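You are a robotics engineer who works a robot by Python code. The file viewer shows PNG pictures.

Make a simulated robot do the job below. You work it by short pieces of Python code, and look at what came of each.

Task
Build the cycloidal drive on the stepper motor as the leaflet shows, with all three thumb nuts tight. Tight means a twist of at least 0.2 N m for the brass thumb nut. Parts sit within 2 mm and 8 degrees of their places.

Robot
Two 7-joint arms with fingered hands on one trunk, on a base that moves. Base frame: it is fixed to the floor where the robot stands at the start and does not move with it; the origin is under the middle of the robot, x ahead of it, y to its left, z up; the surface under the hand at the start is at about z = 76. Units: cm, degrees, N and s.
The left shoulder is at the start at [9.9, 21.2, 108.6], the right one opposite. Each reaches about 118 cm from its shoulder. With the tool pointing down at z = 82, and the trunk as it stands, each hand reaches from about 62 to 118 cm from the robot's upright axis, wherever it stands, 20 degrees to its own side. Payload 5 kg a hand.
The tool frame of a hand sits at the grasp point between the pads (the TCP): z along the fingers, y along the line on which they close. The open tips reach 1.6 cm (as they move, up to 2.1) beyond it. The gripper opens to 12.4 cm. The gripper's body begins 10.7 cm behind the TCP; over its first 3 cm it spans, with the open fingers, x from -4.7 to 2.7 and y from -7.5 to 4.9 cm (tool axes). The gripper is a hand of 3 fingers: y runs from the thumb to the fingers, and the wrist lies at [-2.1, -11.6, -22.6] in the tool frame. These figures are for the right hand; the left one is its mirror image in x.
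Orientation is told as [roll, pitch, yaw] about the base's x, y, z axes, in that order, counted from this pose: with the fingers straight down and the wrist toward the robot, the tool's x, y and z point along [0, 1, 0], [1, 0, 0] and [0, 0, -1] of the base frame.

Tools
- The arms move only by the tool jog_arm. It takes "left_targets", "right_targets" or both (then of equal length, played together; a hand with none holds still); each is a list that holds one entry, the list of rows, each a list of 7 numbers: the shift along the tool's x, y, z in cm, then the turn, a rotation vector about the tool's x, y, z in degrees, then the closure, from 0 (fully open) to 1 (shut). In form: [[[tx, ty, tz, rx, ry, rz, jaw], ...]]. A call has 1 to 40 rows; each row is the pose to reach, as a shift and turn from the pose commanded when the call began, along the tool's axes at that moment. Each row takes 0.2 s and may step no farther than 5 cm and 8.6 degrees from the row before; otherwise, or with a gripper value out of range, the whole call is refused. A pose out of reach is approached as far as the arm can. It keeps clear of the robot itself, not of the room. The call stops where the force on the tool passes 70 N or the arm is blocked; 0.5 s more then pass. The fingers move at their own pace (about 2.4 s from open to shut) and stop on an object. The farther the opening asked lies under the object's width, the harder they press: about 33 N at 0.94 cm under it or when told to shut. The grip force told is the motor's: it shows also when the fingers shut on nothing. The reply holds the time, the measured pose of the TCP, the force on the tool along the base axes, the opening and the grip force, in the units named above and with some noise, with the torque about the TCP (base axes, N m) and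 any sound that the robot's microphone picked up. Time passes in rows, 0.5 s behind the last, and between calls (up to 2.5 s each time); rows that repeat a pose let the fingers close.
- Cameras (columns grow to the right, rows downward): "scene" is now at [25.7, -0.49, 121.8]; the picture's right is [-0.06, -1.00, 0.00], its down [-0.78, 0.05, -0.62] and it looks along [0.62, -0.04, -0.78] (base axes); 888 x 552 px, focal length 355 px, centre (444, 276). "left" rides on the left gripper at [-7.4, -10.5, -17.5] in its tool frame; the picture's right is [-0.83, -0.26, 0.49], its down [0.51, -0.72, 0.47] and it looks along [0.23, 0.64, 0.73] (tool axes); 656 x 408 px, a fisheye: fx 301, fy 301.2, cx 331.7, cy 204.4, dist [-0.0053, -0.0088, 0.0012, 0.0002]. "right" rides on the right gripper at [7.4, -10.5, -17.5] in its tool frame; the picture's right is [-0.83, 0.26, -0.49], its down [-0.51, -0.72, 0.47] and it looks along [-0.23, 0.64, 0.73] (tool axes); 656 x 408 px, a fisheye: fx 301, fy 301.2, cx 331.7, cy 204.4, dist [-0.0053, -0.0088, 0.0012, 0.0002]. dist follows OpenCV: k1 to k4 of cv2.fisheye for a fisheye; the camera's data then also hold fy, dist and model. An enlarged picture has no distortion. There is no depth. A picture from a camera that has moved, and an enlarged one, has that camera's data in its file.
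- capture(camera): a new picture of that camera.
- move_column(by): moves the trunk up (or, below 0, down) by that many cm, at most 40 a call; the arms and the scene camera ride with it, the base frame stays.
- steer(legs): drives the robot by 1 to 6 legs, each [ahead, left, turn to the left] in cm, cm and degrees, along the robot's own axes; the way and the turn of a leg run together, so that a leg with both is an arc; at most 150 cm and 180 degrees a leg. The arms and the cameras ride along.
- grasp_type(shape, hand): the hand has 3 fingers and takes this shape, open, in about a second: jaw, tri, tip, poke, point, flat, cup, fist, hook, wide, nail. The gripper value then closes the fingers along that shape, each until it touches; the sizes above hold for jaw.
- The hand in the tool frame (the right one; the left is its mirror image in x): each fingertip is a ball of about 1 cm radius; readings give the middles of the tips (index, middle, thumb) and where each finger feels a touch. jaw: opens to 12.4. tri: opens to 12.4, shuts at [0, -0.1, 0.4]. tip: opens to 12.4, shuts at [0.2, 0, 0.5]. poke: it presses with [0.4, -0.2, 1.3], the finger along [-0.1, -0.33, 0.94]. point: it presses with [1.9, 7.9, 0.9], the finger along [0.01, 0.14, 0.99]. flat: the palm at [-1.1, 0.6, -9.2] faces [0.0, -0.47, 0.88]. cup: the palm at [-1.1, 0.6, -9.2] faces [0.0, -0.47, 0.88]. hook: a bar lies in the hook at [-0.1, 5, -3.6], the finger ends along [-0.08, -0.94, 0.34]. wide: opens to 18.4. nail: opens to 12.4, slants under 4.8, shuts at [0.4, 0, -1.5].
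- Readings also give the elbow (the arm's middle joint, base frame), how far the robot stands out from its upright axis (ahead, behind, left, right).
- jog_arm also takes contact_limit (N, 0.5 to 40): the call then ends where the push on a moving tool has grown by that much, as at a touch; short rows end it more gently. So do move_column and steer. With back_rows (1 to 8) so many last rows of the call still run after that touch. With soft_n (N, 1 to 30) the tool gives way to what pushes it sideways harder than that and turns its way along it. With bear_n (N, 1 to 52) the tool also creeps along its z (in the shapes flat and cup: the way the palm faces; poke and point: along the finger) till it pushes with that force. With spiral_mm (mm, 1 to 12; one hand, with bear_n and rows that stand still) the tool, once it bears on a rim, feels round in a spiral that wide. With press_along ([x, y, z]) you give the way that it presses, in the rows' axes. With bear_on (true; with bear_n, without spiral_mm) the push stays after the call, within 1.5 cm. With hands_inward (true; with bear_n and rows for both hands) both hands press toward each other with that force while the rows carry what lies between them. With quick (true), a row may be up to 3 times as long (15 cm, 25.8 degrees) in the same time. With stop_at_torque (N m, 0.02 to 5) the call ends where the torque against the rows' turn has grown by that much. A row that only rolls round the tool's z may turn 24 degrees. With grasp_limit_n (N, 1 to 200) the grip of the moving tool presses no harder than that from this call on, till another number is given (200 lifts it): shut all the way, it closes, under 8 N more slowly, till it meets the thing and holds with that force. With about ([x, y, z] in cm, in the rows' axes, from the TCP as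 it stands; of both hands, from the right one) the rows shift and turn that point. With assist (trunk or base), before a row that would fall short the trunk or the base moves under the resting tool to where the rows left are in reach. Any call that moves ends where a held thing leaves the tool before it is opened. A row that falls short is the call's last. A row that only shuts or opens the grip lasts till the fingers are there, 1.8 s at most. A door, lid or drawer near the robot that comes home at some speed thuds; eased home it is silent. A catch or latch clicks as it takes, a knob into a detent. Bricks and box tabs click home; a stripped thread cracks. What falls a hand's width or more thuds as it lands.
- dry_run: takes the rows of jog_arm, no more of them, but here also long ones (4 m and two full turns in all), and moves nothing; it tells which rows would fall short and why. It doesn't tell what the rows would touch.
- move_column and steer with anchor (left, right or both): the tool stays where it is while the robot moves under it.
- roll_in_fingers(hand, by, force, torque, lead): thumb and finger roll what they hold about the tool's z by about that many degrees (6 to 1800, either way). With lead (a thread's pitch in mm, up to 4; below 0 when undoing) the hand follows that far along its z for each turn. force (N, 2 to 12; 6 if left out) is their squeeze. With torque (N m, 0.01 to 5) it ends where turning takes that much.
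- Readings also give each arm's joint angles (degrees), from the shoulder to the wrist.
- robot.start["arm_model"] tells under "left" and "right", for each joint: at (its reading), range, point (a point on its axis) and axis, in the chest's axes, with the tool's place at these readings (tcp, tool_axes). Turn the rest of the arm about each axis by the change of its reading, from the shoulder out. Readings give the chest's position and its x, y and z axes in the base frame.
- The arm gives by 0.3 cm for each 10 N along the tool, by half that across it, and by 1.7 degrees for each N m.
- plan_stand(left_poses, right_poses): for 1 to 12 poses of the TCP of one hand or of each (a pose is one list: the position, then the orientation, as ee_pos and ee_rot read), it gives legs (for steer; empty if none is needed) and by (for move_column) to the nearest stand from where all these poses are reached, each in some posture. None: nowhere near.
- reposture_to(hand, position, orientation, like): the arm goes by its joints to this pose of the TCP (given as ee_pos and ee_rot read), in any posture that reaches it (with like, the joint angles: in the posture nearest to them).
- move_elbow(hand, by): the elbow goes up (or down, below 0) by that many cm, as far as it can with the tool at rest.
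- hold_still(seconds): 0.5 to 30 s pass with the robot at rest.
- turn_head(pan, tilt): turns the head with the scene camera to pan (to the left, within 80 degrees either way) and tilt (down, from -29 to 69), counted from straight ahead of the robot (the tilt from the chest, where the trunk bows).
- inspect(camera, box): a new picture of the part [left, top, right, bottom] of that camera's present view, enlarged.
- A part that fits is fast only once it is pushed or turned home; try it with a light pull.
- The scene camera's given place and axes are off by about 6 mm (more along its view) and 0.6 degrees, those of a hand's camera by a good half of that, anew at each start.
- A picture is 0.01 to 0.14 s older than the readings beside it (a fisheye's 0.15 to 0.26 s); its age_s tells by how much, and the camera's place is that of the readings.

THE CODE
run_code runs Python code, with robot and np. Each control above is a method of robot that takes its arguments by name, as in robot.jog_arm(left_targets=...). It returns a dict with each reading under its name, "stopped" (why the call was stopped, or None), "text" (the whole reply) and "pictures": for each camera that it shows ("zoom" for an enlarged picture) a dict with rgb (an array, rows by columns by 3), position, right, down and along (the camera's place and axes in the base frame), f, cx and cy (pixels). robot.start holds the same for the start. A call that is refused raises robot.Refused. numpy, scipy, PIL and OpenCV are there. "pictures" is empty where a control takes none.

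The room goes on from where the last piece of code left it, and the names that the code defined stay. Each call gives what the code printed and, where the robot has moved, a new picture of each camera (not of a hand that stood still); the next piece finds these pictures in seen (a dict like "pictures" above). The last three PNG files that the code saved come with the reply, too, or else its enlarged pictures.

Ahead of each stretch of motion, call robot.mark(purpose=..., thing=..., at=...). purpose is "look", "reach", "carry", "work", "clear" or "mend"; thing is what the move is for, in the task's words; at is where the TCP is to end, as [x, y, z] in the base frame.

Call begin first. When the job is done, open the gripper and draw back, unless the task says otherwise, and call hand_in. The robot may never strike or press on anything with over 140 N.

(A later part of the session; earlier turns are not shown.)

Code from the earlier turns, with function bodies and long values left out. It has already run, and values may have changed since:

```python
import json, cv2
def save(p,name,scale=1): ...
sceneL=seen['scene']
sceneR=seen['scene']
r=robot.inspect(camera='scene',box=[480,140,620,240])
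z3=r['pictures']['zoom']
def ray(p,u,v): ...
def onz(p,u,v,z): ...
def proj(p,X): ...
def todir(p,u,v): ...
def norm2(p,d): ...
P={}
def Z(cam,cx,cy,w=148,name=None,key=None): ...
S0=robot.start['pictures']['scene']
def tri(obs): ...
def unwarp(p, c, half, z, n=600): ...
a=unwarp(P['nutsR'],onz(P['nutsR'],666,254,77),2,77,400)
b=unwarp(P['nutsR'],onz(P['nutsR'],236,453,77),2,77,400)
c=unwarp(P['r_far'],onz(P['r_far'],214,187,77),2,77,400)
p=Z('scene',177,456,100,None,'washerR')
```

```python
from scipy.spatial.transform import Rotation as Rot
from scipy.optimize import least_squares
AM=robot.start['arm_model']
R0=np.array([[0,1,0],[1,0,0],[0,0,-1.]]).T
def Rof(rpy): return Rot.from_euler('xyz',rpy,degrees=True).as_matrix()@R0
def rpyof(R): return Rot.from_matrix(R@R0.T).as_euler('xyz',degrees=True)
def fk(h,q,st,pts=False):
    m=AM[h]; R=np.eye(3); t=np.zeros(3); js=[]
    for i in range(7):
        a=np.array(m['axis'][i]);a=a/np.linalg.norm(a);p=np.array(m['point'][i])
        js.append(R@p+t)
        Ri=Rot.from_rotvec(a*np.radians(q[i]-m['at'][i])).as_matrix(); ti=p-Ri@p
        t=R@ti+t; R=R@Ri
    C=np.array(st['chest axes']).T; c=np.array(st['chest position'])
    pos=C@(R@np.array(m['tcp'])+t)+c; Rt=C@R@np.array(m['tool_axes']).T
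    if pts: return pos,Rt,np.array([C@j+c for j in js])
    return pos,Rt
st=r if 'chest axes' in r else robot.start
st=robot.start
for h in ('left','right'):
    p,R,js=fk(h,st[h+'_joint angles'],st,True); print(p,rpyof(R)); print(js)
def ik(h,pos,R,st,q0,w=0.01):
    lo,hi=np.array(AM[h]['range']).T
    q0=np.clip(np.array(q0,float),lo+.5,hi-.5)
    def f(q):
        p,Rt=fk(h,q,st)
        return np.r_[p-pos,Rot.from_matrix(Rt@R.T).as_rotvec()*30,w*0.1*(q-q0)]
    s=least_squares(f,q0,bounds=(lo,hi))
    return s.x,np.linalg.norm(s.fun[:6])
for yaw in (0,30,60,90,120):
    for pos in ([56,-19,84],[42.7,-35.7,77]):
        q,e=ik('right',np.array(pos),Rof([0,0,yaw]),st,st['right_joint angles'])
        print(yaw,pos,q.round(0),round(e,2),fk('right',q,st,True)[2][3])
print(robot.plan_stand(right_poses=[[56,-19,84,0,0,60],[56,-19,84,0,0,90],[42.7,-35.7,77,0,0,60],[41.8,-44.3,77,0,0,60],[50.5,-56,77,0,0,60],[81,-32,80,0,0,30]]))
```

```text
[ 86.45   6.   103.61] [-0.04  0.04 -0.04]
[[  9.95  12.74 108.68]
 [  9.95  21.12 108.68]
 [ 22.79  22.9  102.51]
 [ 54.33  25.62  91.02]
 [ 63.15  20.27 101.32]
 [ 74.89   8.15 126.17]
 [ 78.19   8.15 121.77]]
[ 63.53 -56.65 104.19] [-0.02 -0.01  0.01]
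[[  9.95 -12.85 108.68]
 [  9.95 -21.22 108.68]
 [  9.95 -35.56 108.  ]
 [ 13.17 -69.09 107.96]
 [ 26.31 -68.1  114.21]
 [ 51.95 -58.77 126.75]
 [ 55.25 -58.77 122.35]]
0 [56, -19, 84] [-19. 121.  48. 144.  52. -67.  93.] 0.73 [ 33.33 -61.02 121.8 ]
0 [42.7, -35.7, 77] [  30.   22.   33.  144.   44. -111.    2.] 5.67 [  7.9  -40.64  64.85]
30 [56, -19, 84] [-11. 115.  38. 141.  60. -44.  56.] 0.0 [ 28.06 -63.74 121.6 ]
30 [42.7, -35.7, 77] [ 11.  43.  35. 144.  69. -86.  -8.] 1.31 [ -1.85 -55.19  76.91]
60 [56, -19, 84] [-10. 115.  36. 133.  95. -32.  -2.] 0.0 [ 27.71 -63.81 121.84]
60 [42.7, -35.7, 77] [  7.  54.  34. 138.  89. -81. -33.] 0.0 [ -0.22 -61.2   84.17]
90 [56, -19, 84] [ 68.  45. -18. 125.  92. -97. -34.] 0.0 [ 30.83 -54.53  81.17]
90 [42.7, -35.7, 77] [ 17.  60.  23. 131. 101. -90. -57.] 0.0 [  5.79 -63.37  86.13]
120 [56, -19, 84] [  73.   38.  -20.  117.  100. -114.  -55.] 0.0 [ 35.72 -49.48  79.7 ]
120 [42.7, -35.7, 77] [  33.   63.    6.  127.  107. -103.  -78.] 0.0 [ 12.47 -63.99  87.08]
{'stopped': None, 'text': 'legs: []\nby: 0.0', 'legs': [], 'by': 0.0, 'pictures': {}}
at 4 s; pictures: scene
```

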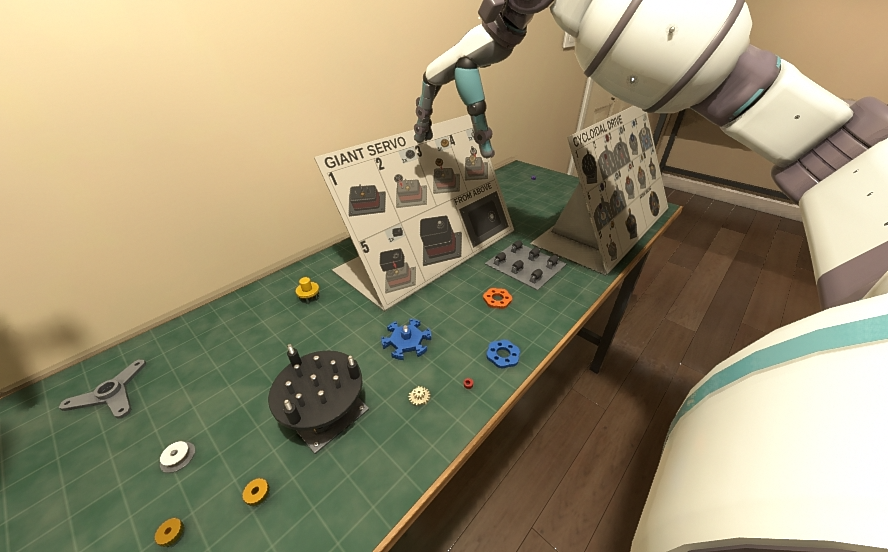

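```python
robot.mark(purpose='look',thing='stepper motor and red cam',at=[63.5,-56.6,104])
r=robot.turn_head(pan=-12,tilt=52); st=r
S1=robot.capture(camera='scene')['pictures']['scene']
uv=proj(S1,[55.8,-18.7,82.5])[0]
p=Z('scene',uv[0],uv[1],148,'a.png','motor1')
p=Z('scene',uv[0]+2,uv[1]-4,50,'b.png','shaft1')
uv=proj(S1,[42.4,-35.4,76.5])[0]
p=Z('scene',uv[0],uv[1],60,'c.png','red1')
for k,X,w in (('blue1',[41.5,-44,76.5],100),('orange1',[50.3,-55.7,76.5],100),('hub1',[80.5,-32,78],70),('washer1',[65,-1.5,77],60),('spider1',[84,1,77],90),('bear1',[51,30,76.5],60)):
    uv=proj(S1,X)[0]; Z('scene',uv[0],uv[1],w,None,k)
```

```text
at 5 s; pictures: scene, a.png, b.png, c.png
```

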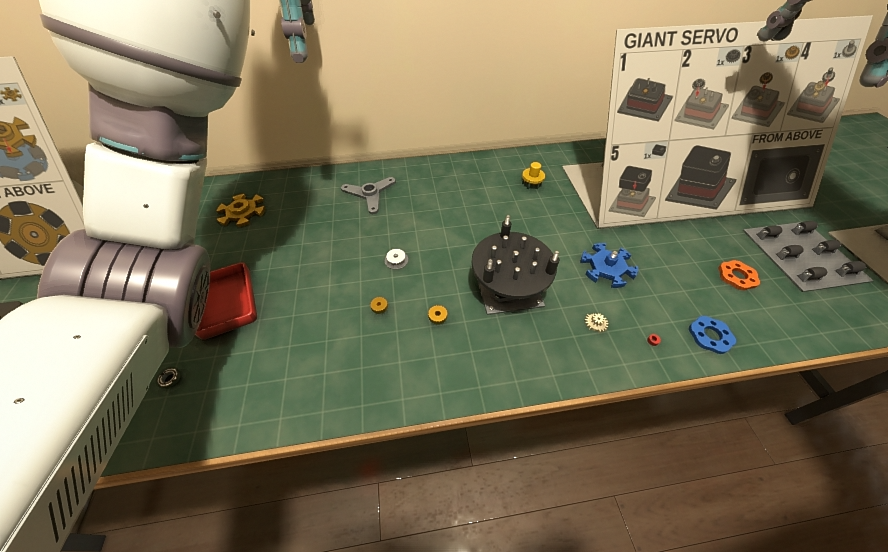

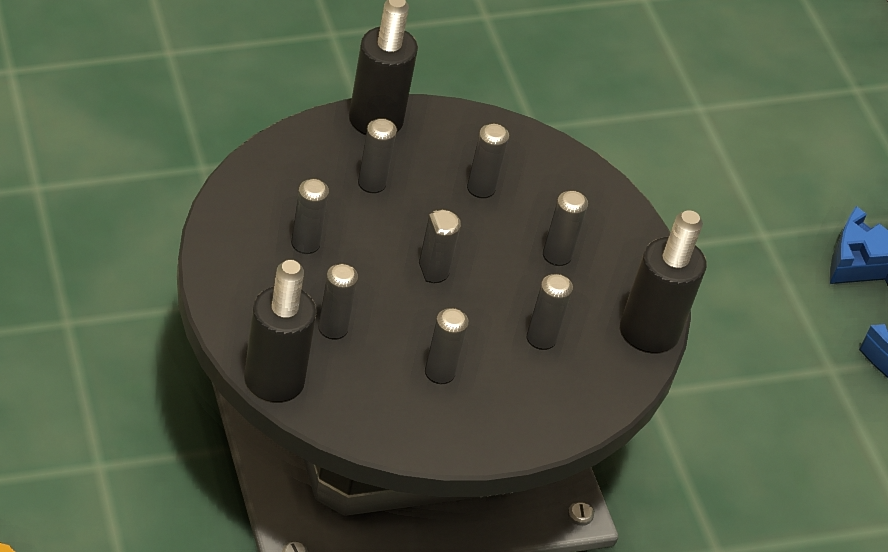

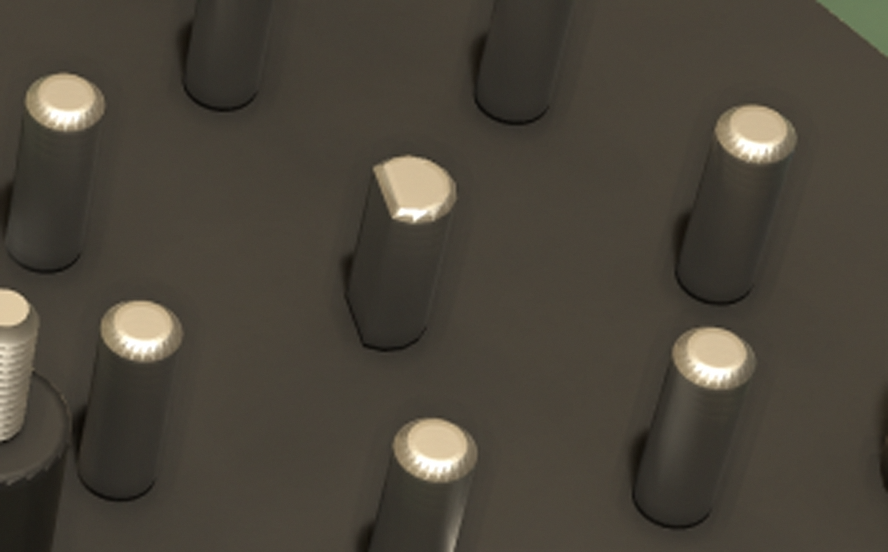

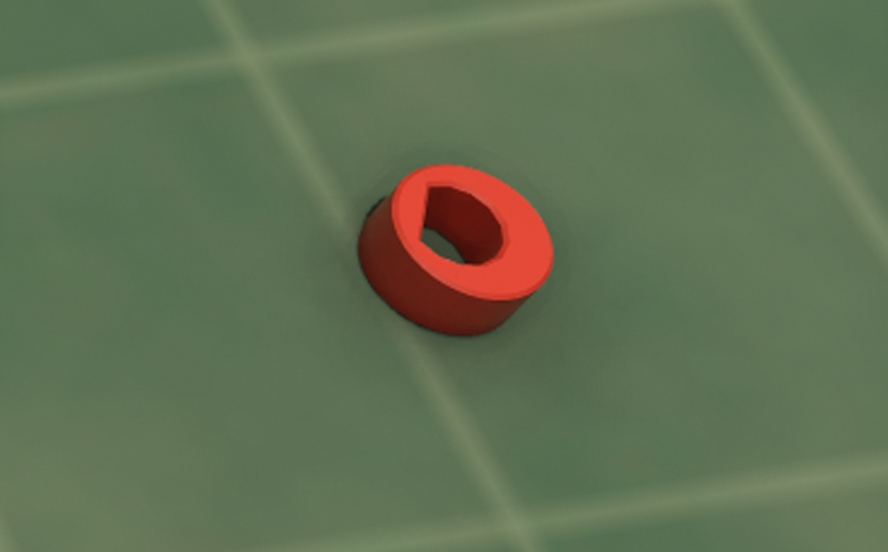

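```python
from scipy import ndimage as ndi
def topview(p,x0,x1,y0,y1,z,res=0.1):
    xs=np.arange(x1,x0,-res); ys=np.arange(y1,y0,-res)
    X,Y=np.meshgrid(xs,ys,indexing='ij')
    pts=np.stack([X.ravel(),Y.ravel(),np.full(X.size,z)],1)
    uv=proj(p,pts); 
    uv[((pts-p['position'])@p['along'])<1]=-100
    uv=uv.reshape(len(xs),len(ys),2).astype(np.float32)
    return cv2.remap(p['rgb'],uv[...,0],uv[...,1],cv2.INTER_CUBIC)
save(np.vstack([topview(p,30,100,-80,60,76,0.125) for p in (S0,S1,sceneR)]),'a.png')
```

```text
at 5 s; pictures: a.png
```

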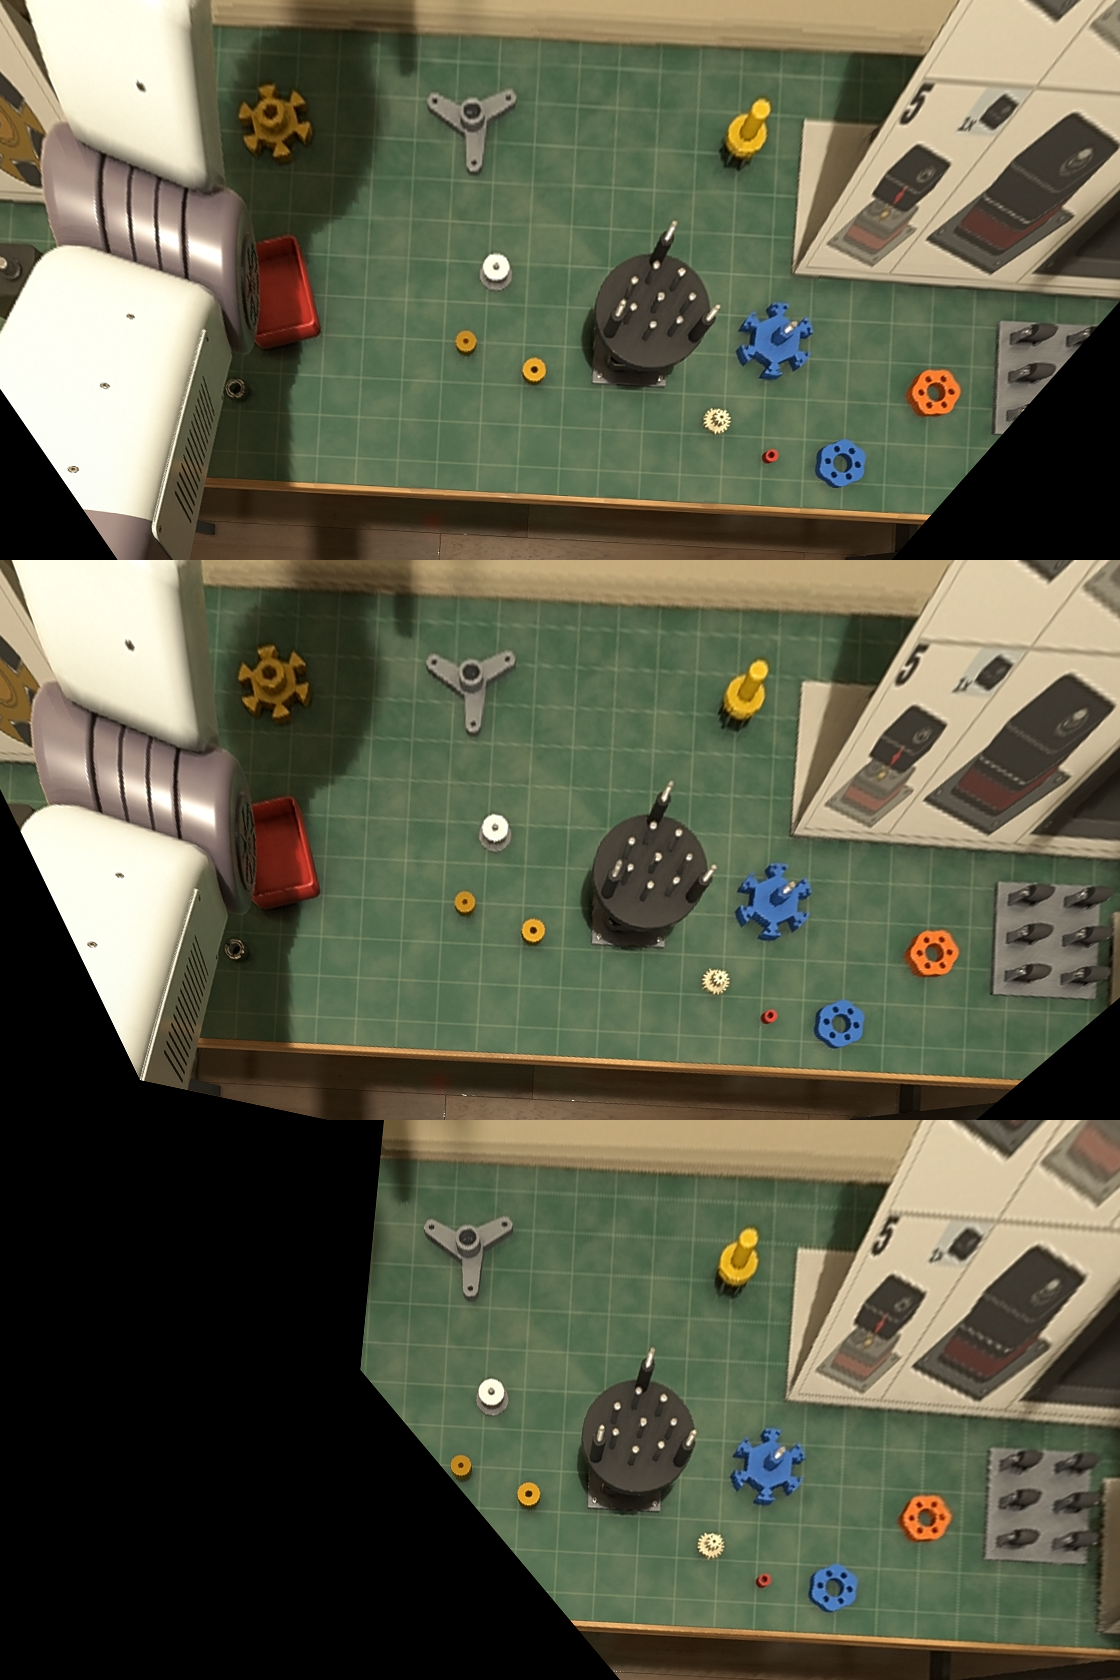

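```python
CAL={'scene':np.zeros(6),'left':np.zeros(6),'right':np.zeros(6)}
def cor(p,cam,e=None):
    e=CAL[cam] if e is None else e
    Rc=np.array([p['right'],p['down'],p['along']]).T
    U,_,Vt=np.linalg.svd(Rc); Rc=U@Vt
    R2=Rc@Rot.from_rotvec(np.radians(e[3:])).as_matrix()
    q=dict(p); q['position']=np.array(p['position'])+Rc@e[:3]; q['right'],q['down'],q['along']=R2.T
    return q
G=dict(x=50.,y=0.,a=-2.3,s=5.,z=76.)
def g2w(G,u,v):
    a=np.radians(G['a']);c,s=np.cos(a),np.sin(a)
    u=np.asarray(u,float);v=np.asarray(v,float)
    return np.stack([G['x']+c*u-s*v,G['y']+s*u+c*v,np.full(u.shape,G['z'])],-1)
def w2g(G,X):
    a=np.radians(G['a']);c,s=np.cos(a),np.sin(a);dx=X[...,0]-G['x'];dy=X[...,1]-G['y']
    return np.stack([c*dx+s*dy,-s*dx+c*dy],-1)
def samp(p,X):
    sh=X.shape[:-1]; Xf=X.reshape(-1,3); uv=proj(p,Xf)
    ok=((Xf-p['position'])@p['along']>1)&(uv[:,0]>1)&(uv[:,1]>1)&(uv[:,0]<p['rgb'].shape[1]-2)&(uv[:,1]<p['rgb'].shape[0]-2)
    im=p['rgb']
    o=np.stack([ndi.map_coordinates(im[...,k],[uv[:,1]-0.5,uv[:,0]-0.5],order=1,output=np.float32) for k in range(3)],-1)
    return o.reshape(*sh,3),ok.reshape(sh)
def gridobs(p,G,win=1.2,maxd=85):
    obs=[];s=G['s']; t=np.arange(-win-.4,win+.401,0.04); l=np.linspace(-1.5,1.5,25)
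    for i in range(-3,10):
        for j in range(-26,24):
            for ax in (0,1):
                cu,cv=(i*s,(j+.5)*s) if ax==0 else ((i+.5)*s,j*s)
                C=g2w(G,cu,cv)
                if np.linalg.norm(C-p['position'])>maxd: continue
                if (C-p['position'])@p['along']<1: continue
                uv=proj(p,C)[0]
                if not(0<uv[0]<p['rgb'].shape[1] and 0<uv[1]<p['rgb'].shape[0]): continue
                T,L=np.meshgrid(t,l,indexing='ij')
                X=g2w(G,cu+T,cv+L) if ax==0 else g2w(G,cu+L,cv+T)
                o,ok=samp(p,X)
                if not ok.all(): continue
                gr=(o[...,1]>o[...,0]*1.0)&(o[...,1]>o[...,2]*1.08)&(o[...,1]>25)
                if gr.mean()<0.97: continue
                pr=o[...,0].mean(1); rs=ndi.gaussian_filter1d(pr,2)-ndi.gaussian_filter1d(pr,8)
                k=10+np.argmax(rs[10:-10])
                if rs[k]<0.025*pr.mean() or k in (10,len(t)-11): continue
                d=t[k]+0.04*0.5*(rs[k-1]-rs[k+1])/(rs[k-1]-2*rs[k]+rs[k+1])
                Xo=g2w(G,cu+d,cv) if ax==0 else g2w(G,cu,cv+d)
                obs.append((*proj(p,Xo)[0],ax,i if ax==0 else j,d))
    return np.array(obs).reshape(-1,5)
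def rays(p,uv):
    uv=np.atleast_2d(np.array(uv,float))
    if p.get('dist') is not None:
        K=np.array([[p['f'],0,p['cx']],[0,p.get('fy',p['f']),p['cy']],[0,0,1.]])
        xy=cv2.fisheye.undistortPoints(uv[None].copy(),K,np.array(p['dist'],float))[0]
    else: xy=(uv-[p['cx'],p['cy']])/p['f']
    return xy[:,:1]*np.array(p['right'])+xy[:,1:]*np.array(p['down'])+np.array(p['along'])
def onzs(p,uv,z):
    d=rays(p,uv);o=np.array(p['position']);return o+d*((z-o[2])/d[:,2:])
o=gridobs(S1,G,win=2.4); 
for ax in (0,1):
    m=o[:,2]==ax; print(ax,m.sum(),[ (int(k),round(float(np.median(o[m&(o[:,3]==k),4])),2)) for k in np.unique(o[m,3])])
```

```text
0 101 [(-1, 1.9), (0, 1.89), (1, 1.89), (2, 1.71), (3, 2.06), (4, 1.91), (5, 2.02), (6, 1.85), (7, 1.88), (8, 1.82)]
1 113 [(-13, -0.89), (-12, -0.95), (-11, -0.75), (-10, -0.78), (-9, -0.61), (-8, -0.59), (-7, -0.55), (-6, -0.6), (-5, -0.56), (-4, -0.63), (-3, -0.46), (-2, -0.45), (-1, -0.28), (0, -0.16), (1, -0.2), (2, -0.29), (3, -0.21), (4, -0.35), (5, 0.08), (6, -0.19)]
at 5 s; pictures: none, as the robot has not moved
```

```python
G['x']+=1.9; G['y']-=0.35
GOBS=[]
def addgrid(p,cam,win=1.3,maxd=85):
    o=gridobs(cor(p,cam),G,win,maxd)
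    if len(o): GOBS.append((cam,{k:v for k,v in p.items() if k!='rgb'},o))
    return len(o)
for p in (S0,S1,sceneR,sceneL): print(addgrid(p,'scene'))
for h in ('left','right'): print(addgrid(robot.start['pictures'][h],h,maxd=70))
ZTAB=[76.,0.5]
EXTRA=[]
def fitcal(verbose=True,fix_s=True):
    def unpack(x): return dict(x=x[0],y=x[1],a=x[2],s=x[3],z=x[4]),{'scene':x[5:11],'left':x[11:17],'right':x[17:23]}
    def f(x,parts=False):
        g,c=unpack(x); res=[]
        for cam,p,o in GOBS:
            q=cor(p,cam,c[cam]); X=onzs(q,o[:,:2],g['z']); uv=w2g(g,X)
            dist=np.linalg.norm(X-q['position'],axis=1)
            res.append((np.where(o[:,2]==0,uv[:,0],uv[:,1])-o[:,3]*g['s'])/(dist*0.0012))
        if parts: return res
        for fn in EXTRA: res.append(fn(g,c))
        pri=np.r_[(g['z']-ZTAB[0])/ZTAB[1],(g['s']-5)/(0.001 if fix_s else 0.2),c['scene']/[.4,.4,.6,.4,.4,.4],c['left']/.25,c['right']/.25]
        return np.r_[np.concatenate(res),pri*2]
    x0=np.r_[G['x'],G['y'],G['a'],G['s'],G['z'],CAL['scene'],CAL['left'],CAL['right']]
    s=least_squares(f,x0,loss='soft_l1',f_scale=2)
    g,c=unpack(s.x); G.update(g); CAL.update(c)
    if verbose:
        print({k:round(float(v),3) for k,v in G.items()}); print(CAL); print([round(float(np.median(np.abs(r))),2) for r in f(s.x,True)])
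        print('sd',np.sqrt(np.diag(np.linalg.inv(s.jac.T@s.jac))))
fitcal(fix_s=False); fitcal()
```

```text
235
244
171
86
90
107
{'x': 52.203, 'y': 0.171, 'a': -3.367, 's': 4.988, 'z': 76.212}
{'scene': array([-0.34,  0.13,  0.39,  0.29, -0.07,  0.46]), 'left': array([ 0.01,  0.35,  0.35, -0.06, -0.04, -0.09]), 'right': array([ 0.35, -0.  , -0.4 , -0.  ,  0.05,  0.08])}
[0.69, 0.7, 0.67, 0.62, 0.83, 0.74]
sd [0.1  0.02 0.03 0.01 0.15 0.02 0.04 0.04 0.02 0.03 0.02 0.06 0.13 0.12 0.09 0.06 0.05 0.14 0.06 0.11 0.06 0.05 0.04]
{'x': 52.284, 'y': 0.171, 'a': -3.368, 's': 5.0, 'z': 76.093}
{'scene': array([-0.34,  0.12,  0.41,  0.29, -0.07,  0.46]), 'left': array([-0.01,  0.27,  0.44, -0.04, -0.05, -0.09]), 'right': array([ 0.46,  0.  , -0.31, -0.  ,  0.05,  0.08])}
[0.69, 0.7, 0.67, 0.62, 0.82, 0.74]
sd [0.01 0.02 0.03 0.   0.04 0.02 0.04 0.03 0.02 0.03 0.02 0.06 0.08 0.05 0.09 0.06 0.05 0.06 0.06 0.05 0.06 0.05 0.04]
at 5 s; pictures: none, as the robot has not moved
```

```python
def C(k,cam='scene'): return cor(P[k],cam)
def circ(c,r,n=72,a0=0,a1=360):
    a=np.radians(np.linspace(a0,a1,n,endpoint=(a1-a0<360))); return np.array(c)+r*np.stack([np.cos(a),np.sin(a),0*a],1)
def draw(p,curves,name=None,scale=1,col=(0,255,255),crop=None):
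    im=p['rgb'].copy()
    if scale!=1: im=cv2.resize(im,None,fx=scale,fy=scale,interpolation=cv2.INTER_CUBIC)
    for X in curves:
        for u,v in proj(p,X)*scale-0.5:
            if 0<=u<im.shape[1]-1 and 0<=v<im.shape[0]-1: im[int(round(v)),int(round(u))]=col
    if crop is not None: im=im[int(crop[1]*scale):int(crop[3]*scale),int(crop[0]*scale):int(crop[2]*scale)]
    if name: save(im,name)
    return im
def blob(p,u,v,r=16):
    im=p['rgb'].astype(float); u=int(u);v=int(v)
    ref=im[v-1:v+2,u-1:u+2].mean((0,1)); 
    t,l=max(v-r,0),max(u-r,0)
    sub=im[t:v+r+1,l:u+r+1]; m=np.abs(sub-ref).max(2)<22
    m=ndi.binary_opening(m,iterations=2); lab,_=ndi.label(m); m=lab==lab[v-t,u-l]
    yy,xx=np.nonzero(m); return xx.mean()+l+.5,yy.mean()+t+.5,m.sum()
A=C('motor1');B=C('motorR')
pa=[(382,127),(314,188),(342,273),(452,319),(556,285),(572,200),(494,132)]
pb=[(338,143),(294,231),(349,295),(463,280),(542,201),(528,121),(440,97)]
pa=[blob(A,*x)[:2] for x in pa]; pb=[blob(B,*x)[:2] for x in pb]
sa=[(395,3),blob(A,290,268)[:2],blob(A,690,218)[:2]]; sb=[blob(B,*x)[:2] for x in [(301,34),(285,324),(617,94)]]
for a,b in list(zip(pa,pb))+list(zip(sa,sb)): print(tri([(A,*a),(B,*b)]))
def f(x):
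    cx,cy,z,r,a0,zs,rs,b0=x
    X=np.array([[cx+r*np.cos(np.radians(a0+i*360/7)),cy+r*np.sin(np.radians(a0+i*360/7)),z] for i in range(7)])
    Y=np.array([[cx+rs*np.cos(np.radians(b0+i*120)),cy+rs*np.sin(np.radians(b0+i*120)),zs] for i in range(3)])
    return np.r_[(proj(A,X)-pa).ravel(),(proj(B,X)-pb).ravel(),(proj(A,Y)-sa).ravel(),(proj(B,Y)-sb).ravel()]
s=least_squares(f,[55.5,-18.5,84,3.2,0,86,5.5,0]); print(s.x,s.fun)
MX,MY,ZPIN,RPIN,APIN,ZSTUD,RSTUD,ASTUD=s.x
cs=[]
for i in range(7):
    c=[MX+RPIN*np.cos(np.radians(APIN+i*360/7)),MY+RPIN*np.sin(np.radians(APIN+i*360/7))]
    cs+=[circ([*c,ZPIN],.22,30),circ([*c,ZPIN-2.2],.35,40)]
for i in range(3):
    c=[MX+RSTUD*np.cos(np.radians(ASTUD+i*120)),MY+RSTUD*np.sin(np.radians(ASTUD+i*120))]
    cs+=[circ([*c,ZSTUD],.22,30),circ([*c,ZSTUD-1.3],.7,60),circ([*c,ZPIN-2.2],.7,60)]
cs+=[circ([MX,MY,ZPIN-2.2],6.3,400),circ([MX,MY,ZPIN-2.2],.4,40)]
draw(A,cs,'a.png',2)
```

```text
(array([ 59.34, -17.6 ,  84.45]), [0.0033932029329401133, 0.0033932029329552713])
(array([ 57.78, -15.39,  84.46]), [0.0028855449288965078, 0.0028855449288967576])
(array([ 55.11, -15.24,  84.43]), [0.006708075903713884, 0.006708075903703857])
(array([ 53.29, -17.24,  84.45]), [0.00999657478348872, 0.009996574783478556])
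(array([ 53.73, -19.9 ,  84.46]), [0.008691692330808146, 0.008691692330793293])
(array([ 56.11, -21.21,  84.44]), [0.007297641707066608, 0.007297641707096664])
(array([ 58.65, -20.22,  84.38]), [0.002093800406006609, 0.002093800406020589])
(array([ 61.86, -18.54,  85.98]), [0.004082785195243421, 0.004082785195252922])
(array([ 53.97, -13.46,  86.34]), [0.005294030468254125, 0.005294030468287369])
(array([ 53.41, -22.46,  86.38]), [0.0053479770911746055, 0.005347977091179752])
[ 56.32 -18.12  84.41   3.11   9.48  86.32   5.22  -3.24] [-0.16  0.14 -0.27  0.11 -0.15  0.32 -0.14  0.38 -0.33  0.29  0.01  0.27 -0.05  0.07 -0.01 -0.2  -0.05 -0.18 -0.18 -0.21 -0.18 -0.5  -0.27 -0.4  -0.05 -0.36
 -0.24  0.05  1.57 -0.74  0.22  0.7  -0.31  0.24 -0.6   0.38  0.29  0.07 -0.05 -0.3 ]
at 5 s; pictures: a.png
```

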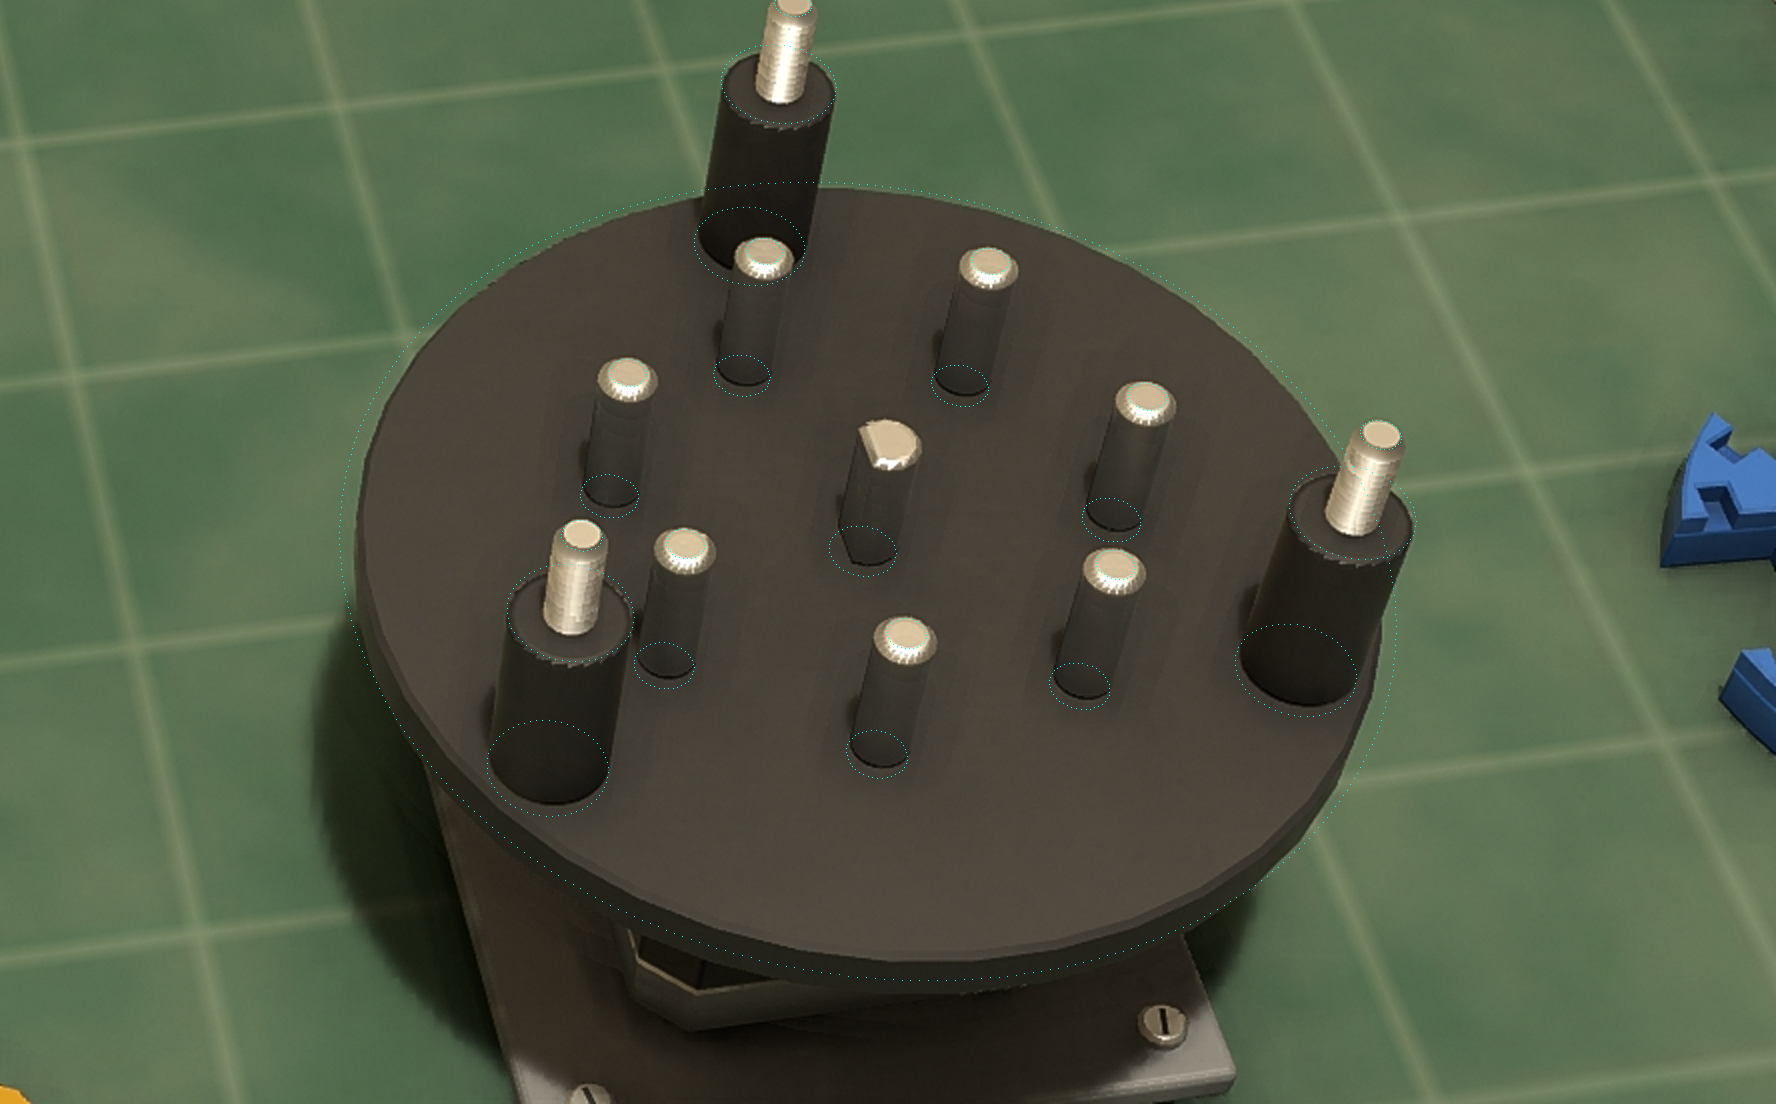

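```python
def uw(p,c,half,z,n=500,grid=0.5,gain=1):
    im=unwarp(dict(p,cx=p['cx']-.5,cy=p['cy']-.5),c,half,z,n)
    if gain!=1: im=np.clip(im.astype(float)*gain,0,255).astype(np.uint8)
    if grid:
        for k in np.arange(-int(half/grid),int(half/grid)+1):
            i=int(round((n-1)/2+k*grid/half*(n-1)/2))
            if 0<=i<n: im[i,::6]=(0,255,255) if k else (255,0,255); im[::6,i]=(0,255,255) if k else (255,0,255)
    return im
def edgefit(views,model,x0,fixed=(),win=(8,4,2.5),verbose=True,prior=None):
    """model(x,p)-> list of polylines (n,3); fits image edges"""
    x=np.array(x0,float); free=[i for i in range(len(x)) if i not in fixed]
    for w in list(win)+[win[-1]]:
        data=[]
        for p in views:
            im=ndi.gaussian_filter(p['rgb'].astype(np.float32),(1,1,0)); cur=model(x,p); D=[]
            for X in cur:
                uv=proj(p,X); t=np.gradient(uv,axis=0); t/=np.linalg.norm(t,axis=1)[:,None]+1e-9; n=np.stack([-t[:,1],t[:,0]],1)
                s=np.arange(-w-1,w+1.01,0.5); Q=uv[:,None]+n[:,None]*s[None,:,None]-0.5
                o=np.stack([ndi.map_coordinates(im[...,k],[Q[...,1],Q[...,0]],order=1,mode='nearest') for k in range(3)],-1)
                g=np.linalg.norm(np.gradient(o,axis=1),axis=2); k=2+np.argmax(g[:,2:-2],1); ii=np.arange(len(k))
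                a,b,c=g[ii,k-1],g[ii,k],g[ii,k+1]; ok=(b>=a)&(b>=c)&(b>1.2)
                ok&=(uv[:,0]>2)&(uv[:,1]>2)&(uv[:,0]<im.shape[1]-2)&(uv[:,1]<im.shape[0]-2)
                d=s[k]+np.clip(0.25*(a-c)/np.minimum(a-2*b+c,-1e-6),-.5,.5)
                D.append((uv+n*d[:,None],n,ok))
            data.append(D)
        def f(y):
            z=x.copy(); z[free]=y; res=[]
            for p,D in zip(views,data):
                for X,(e,n,ok) in zip(model(z,p),D): res.append((((proj(p,X)-e)*n).sum(1))[ok])
            if prior is not None: res.append(prior(z))
            return np.concatenate(res)
        s=least_squares(f,x[free],loss='cauchy',f_scale=max(0.7,w/5),diff_step=None); x[free]=s.x
    if verbose: print('fit',x.round(3),'n',len(s.fun),'med',np.median(np.abs(s.fun)).round(2))
    return x
def facing(p,c): d=np.array(p['position'])-np.array(c); return np.degrees(np.arctan2(d[1],d[0]))
def cylm(x,p):
    cx,cy,zt,r,h=x; a=facing(p,[cx,cy,zt])
    return [circ([cx,cy,zt],r,60),circ([cx,cy,zt-h],r,25,a-70,a+70)]
c=onz(C('red1'),472,232,77.0); print(c)
xr=edgefit([C('red1'),C('redblueR')],cylm,[c[0],c[1],77.0,.8,.9],win=(14,8,4))
ims=[uw(C('shaft1'),[MX,MY],1,ZPIN),uw(C('red1'),xr[:2],1,xr[2]),uw(C('redblueR'),xr[:2],1,xr[2])]
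save(np.hstack(ims),'a.png')
cb=onz(C('redblueR'),608,137,76.95); co=onz(C('orangeR'),451,266,76.95); print(cb,co)
save(np.hstack([uw(C('blue1'),cb,3.5,76.95,700),uw(C('orange1'),co,3.5,76.95,700)]),'b.png')
save(np.vstack([np.hstack([P['hub1']['rgb'],P['washer1']['rgb']]),np.hstack([P['spider1']['rgb'],P['bear1']['rgb']])]),'c.png')
```

```text
[ 42.73 -34.78  77.  ]
fit [ 42.82 -34.97  76.77   0.73   0.76] n 170 med 0.39
[ 41.75 -43.34  76.95] [ 50.22 -54.69  76.95]
at 5 s; pictures: a.png, b.png, c.png
```

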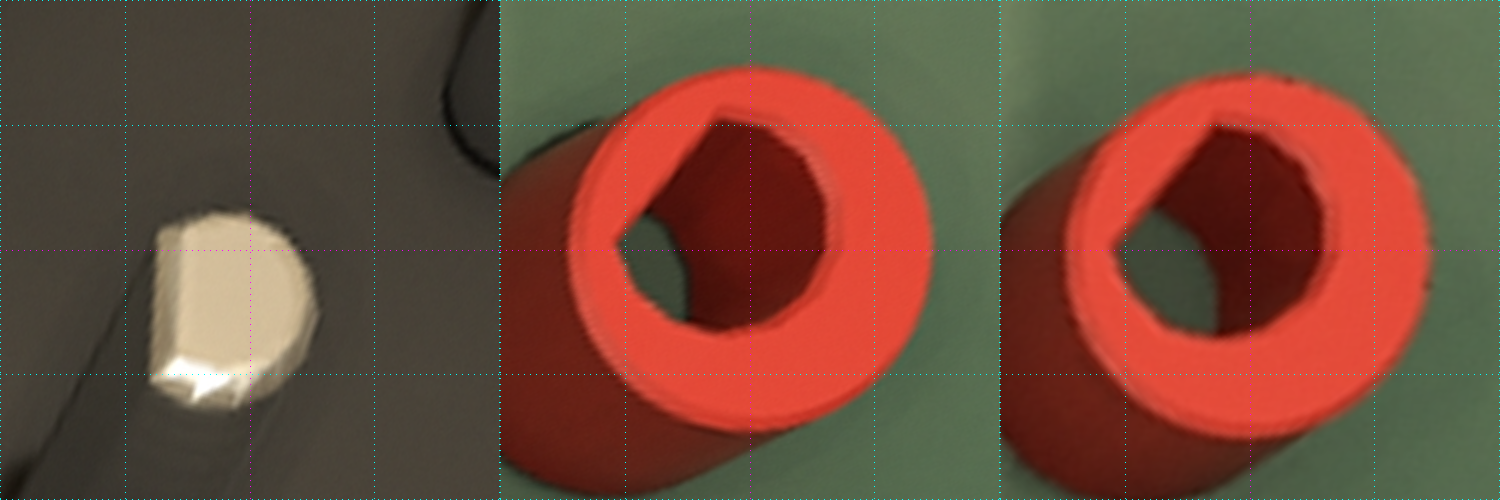

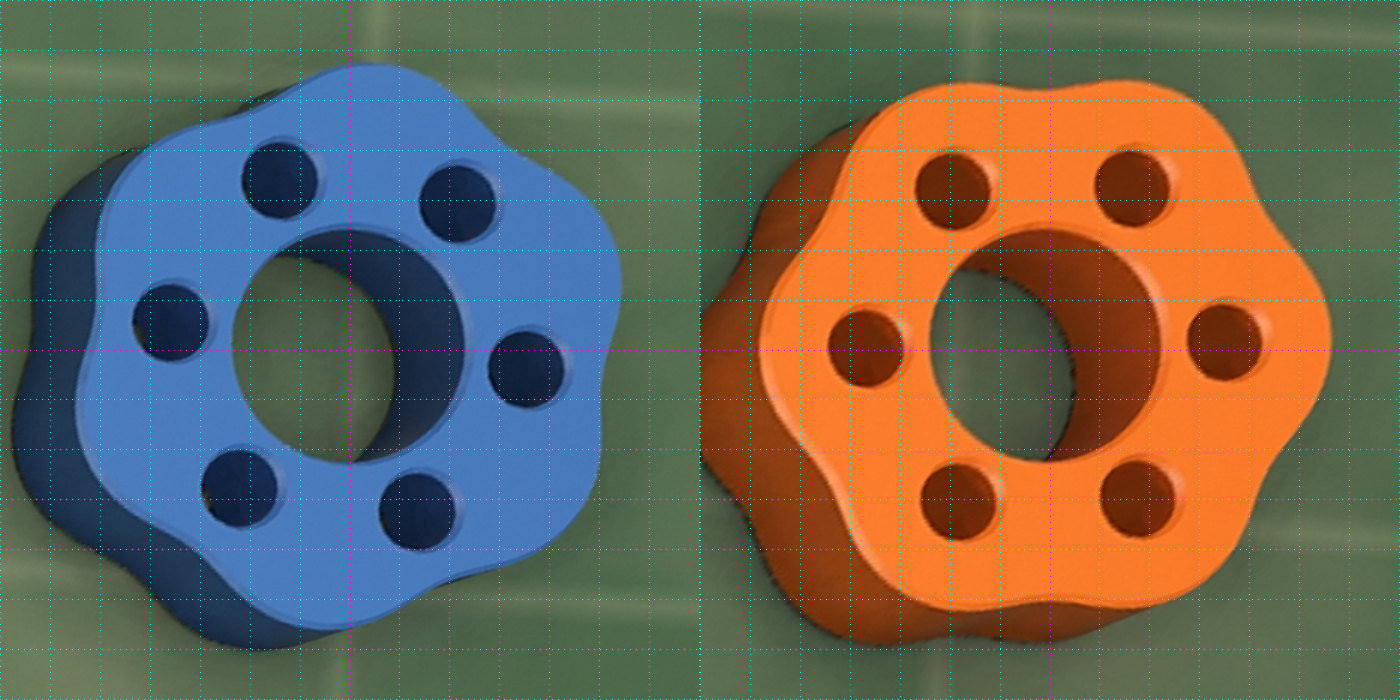

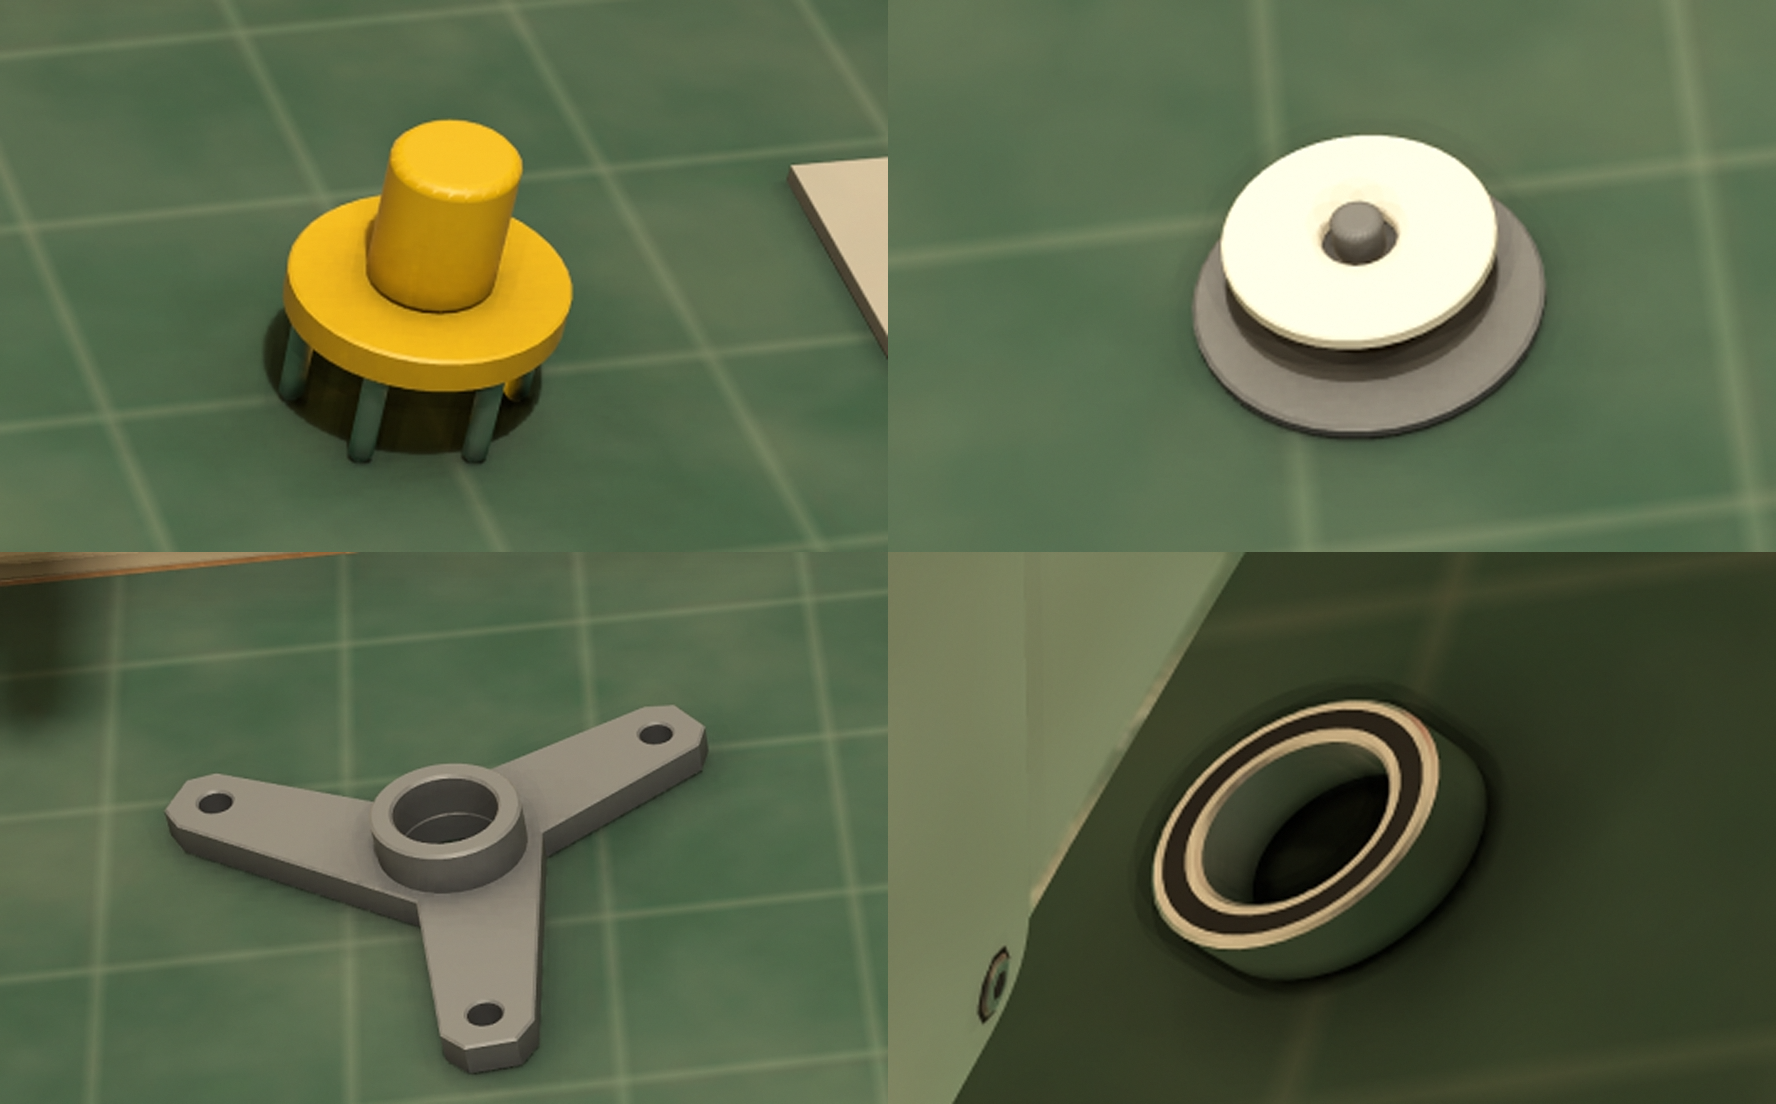

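```python
from scipy.spatial.transform import Slerp
ST={'r':st}
def upd(r):
    ST['r']=r; return r
def pose(h): r=ST['r']; return np.array(r[h+'_ee_pos'],float),Rof(r[h+'_ee_rot'])
JAW={'left':0.,'right':0.}
def brief(r,hs=('left','right')):
    print('t',r['time'],'stopped:',r['stopped'])
    for h in hs:
        print(h,'pos',r[h+'_ee_pos'],'rot',r[h+'_ee_rot'],'F',r[h+'_contact_force'],'T',r[h+'_ft_torque'],'w',r[h+'_width'],'g',r[h+'_gripper_force'])
        print('   tips',r[h+'_fingertips'],'q',r[h+'_joint angles'],'elbow',r[h+'_elbow'])
    known=set(robot.start.keys())
    for k in r:
        if k not in known: print('  ',k,':',r[k])
    for ln in r['text'].split('\n'):
        if ln.split(':')[0] not in r: print('  >',ln)
def path(h,wps,step=3.5,astep=7.,n=None,start=None,smooth=True):
    """wps: list of (pos,rpy or R,jaw). returns list of (pos,R,jaw)"""
    p0,R0_=pose(h) if start is None else start
    Ps=[p0];Rs=[R0_];Js=[JAW[h]]
    for w in wps:
        Ps.append(np.array(w[0],float)); Rs.append(Rs[-1] if w[1] is None else (np.array(w[1]) if np.ndim(w[1])==2 else Rof(w[1]))); Js.append(Js[-1] if len(w)<3 or w[2] is None else w[2])
    L=[0]
    for i in range(1,len(Ps)):
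        L.append(L[-1]+max(np.linalg.norm(Ps[i]-Ps[i-1])/step,np.degrees(Rot.from_matrix(Rs[i]@Rs[i-1].T).magnitude())/astep,1e-3))
    N=n or int(np.ceil(L[-1]+(1.5 if smooth and L[-1]>1.5 else 0)))
    N=max(N,1)
    if smooth and N>2:
        v=np.ones(N); v[0]=0.5; v[-1]=0.35; 
        if N>4: v[-2]=0.75
        s=np.cumsum(v)/v.sum()*L[-1]
    else: s=np.arange(1,N+1)/N*L[-1]
    s=np.minimum(s,L[-1]); sl=Slerp(L,Rot.from_matrix(np.array(Rs)))
    Pa=np.array(Ps)
    return [(np.array([np.interp(t,L,Pa[:,k]) for k in range(3)]),sl(t).as_matrix(),float(np.interp(t,L,Js))) for t in s]
def rows(h,pts,start=None):
    p0,Rc=pose(h) if start is None else start
    return [[*map(float,Rc.T@(p-p0)),*map(float,np.degrees(Rot.from_matrix(Rc.T@R).as_rotvec())),float(np.clip(j,0,1))] for p,R,j in pts]
def run(left=None,right=None,quiet=False,**kw):
    a={}; N=max(len(x) for x in (left,right) if x)
    for h,pts in (('left',left),('right',right)):
        if pts:
            pts=list(pts)+[pts[-1]]*(N-len(pts)); a[h+'_targets']=[rows(h,pts)]
    r=upd(robot.jog_arm(**a,**kw))
    for h,pts in (('left',left),('right',right)):
        if pts: JAW[h]=pts[-1][2]
    if not quiet: brief(r,[h for h,x in (('left',left),('right',right)) if x])
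    return r
def rel(h,d=(0,0,0),yaw=0,jaw=None,n=1,hold=0,rot=None,**kw):
    """relative move in base axes"""
    p,R=pose(h); j=JAW[h] if jaw is None else jaw
    rv=np.array([0,0,yaw],float) if rot is None else np.array(rot,float)
    pts=[(p+np.array(d,float)*(i+1)/n,Rot.from_rotvec(np.radians(rv)*(i+1)/n).as_matrix()@R,j) for i in range(n)]
    pts+=[pts[-1]]*hold
    return run(**{h:pts},**kw)
def dry(h,pts):
    r=robot.dry_run(**{h+'_targets':[rows(h,pts)]}); print(r['text']); return r
def simik(h,pts,every=3):
    q=ST['r'][h+'_joint angles']
    for i,(p,R,j) in enumerate(pts):
        q,e=ik(h,p,R,ST['r'],q)
        if i%every==0 or i==len(pts)-1: print(i,p,q.round(0),round(e,2),'elbow',fk(h,q,ST['r'],True)[2][3])
    return q
print('servo leaflet top',tri([(cor(S1,'scene'),616,28),(cor(sceneR,'scene'),316,156)]),tri([(cor(S1,'scene'),603,225),(cor(sceneR,'scene'),386,307)]))
pts=path('right',[([52,-47,99],[0,0,25],0.3),([42.8,-35,86],[0,0,50],0.7)])
dry('right',pts); simik('right',pts)
```

```text
servo leaflet top (array([ 85.06, -42.55, 100.96]), [0.1253347477723774, 0.125334747772371]) (array([ 63.68, -37.33,  78.72]), [0.021235187194326523, 0.021235187194323473])
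every row is in reach
right fingertips at the last pose, as now bent (base frame): [[46.6, -29.0, 85.6], [48.6, -30.6, 85.5], [38.2, -40.6, 85.9]]
0 [ 62.26 -55.59 103.48] [ 36.  84.  28. 111.  84. -82.  17.] 0.0 elbow [ 13.09 -68.98 105.35]
3 [ 54.91 -49.43 100.27] [ 33.  71.  37. 123.  87. -92.   6.] 0.0 elbow [ 12.12 -67.23  95.23]
6 [ 49.18 -43.32  95.01] [ 29.  62.  41. 132.  90. -95.  -2.] 0.0 elbow [ 10.21 -64.58  88.13]
9 [ 44.51 -37.23  88.42] [ 24.  54.  39. 140.  90. -95. -11.] 0.0 elbow [  7.13 -61.33  82.5 ]
11 [ 42.8 -35.   86. ] [ 22.  52.  37. 143.  90. -94. -14.] 0.0 elbow [  5.75 -60.09  80.86]
at 5 s; pictures: scene
```

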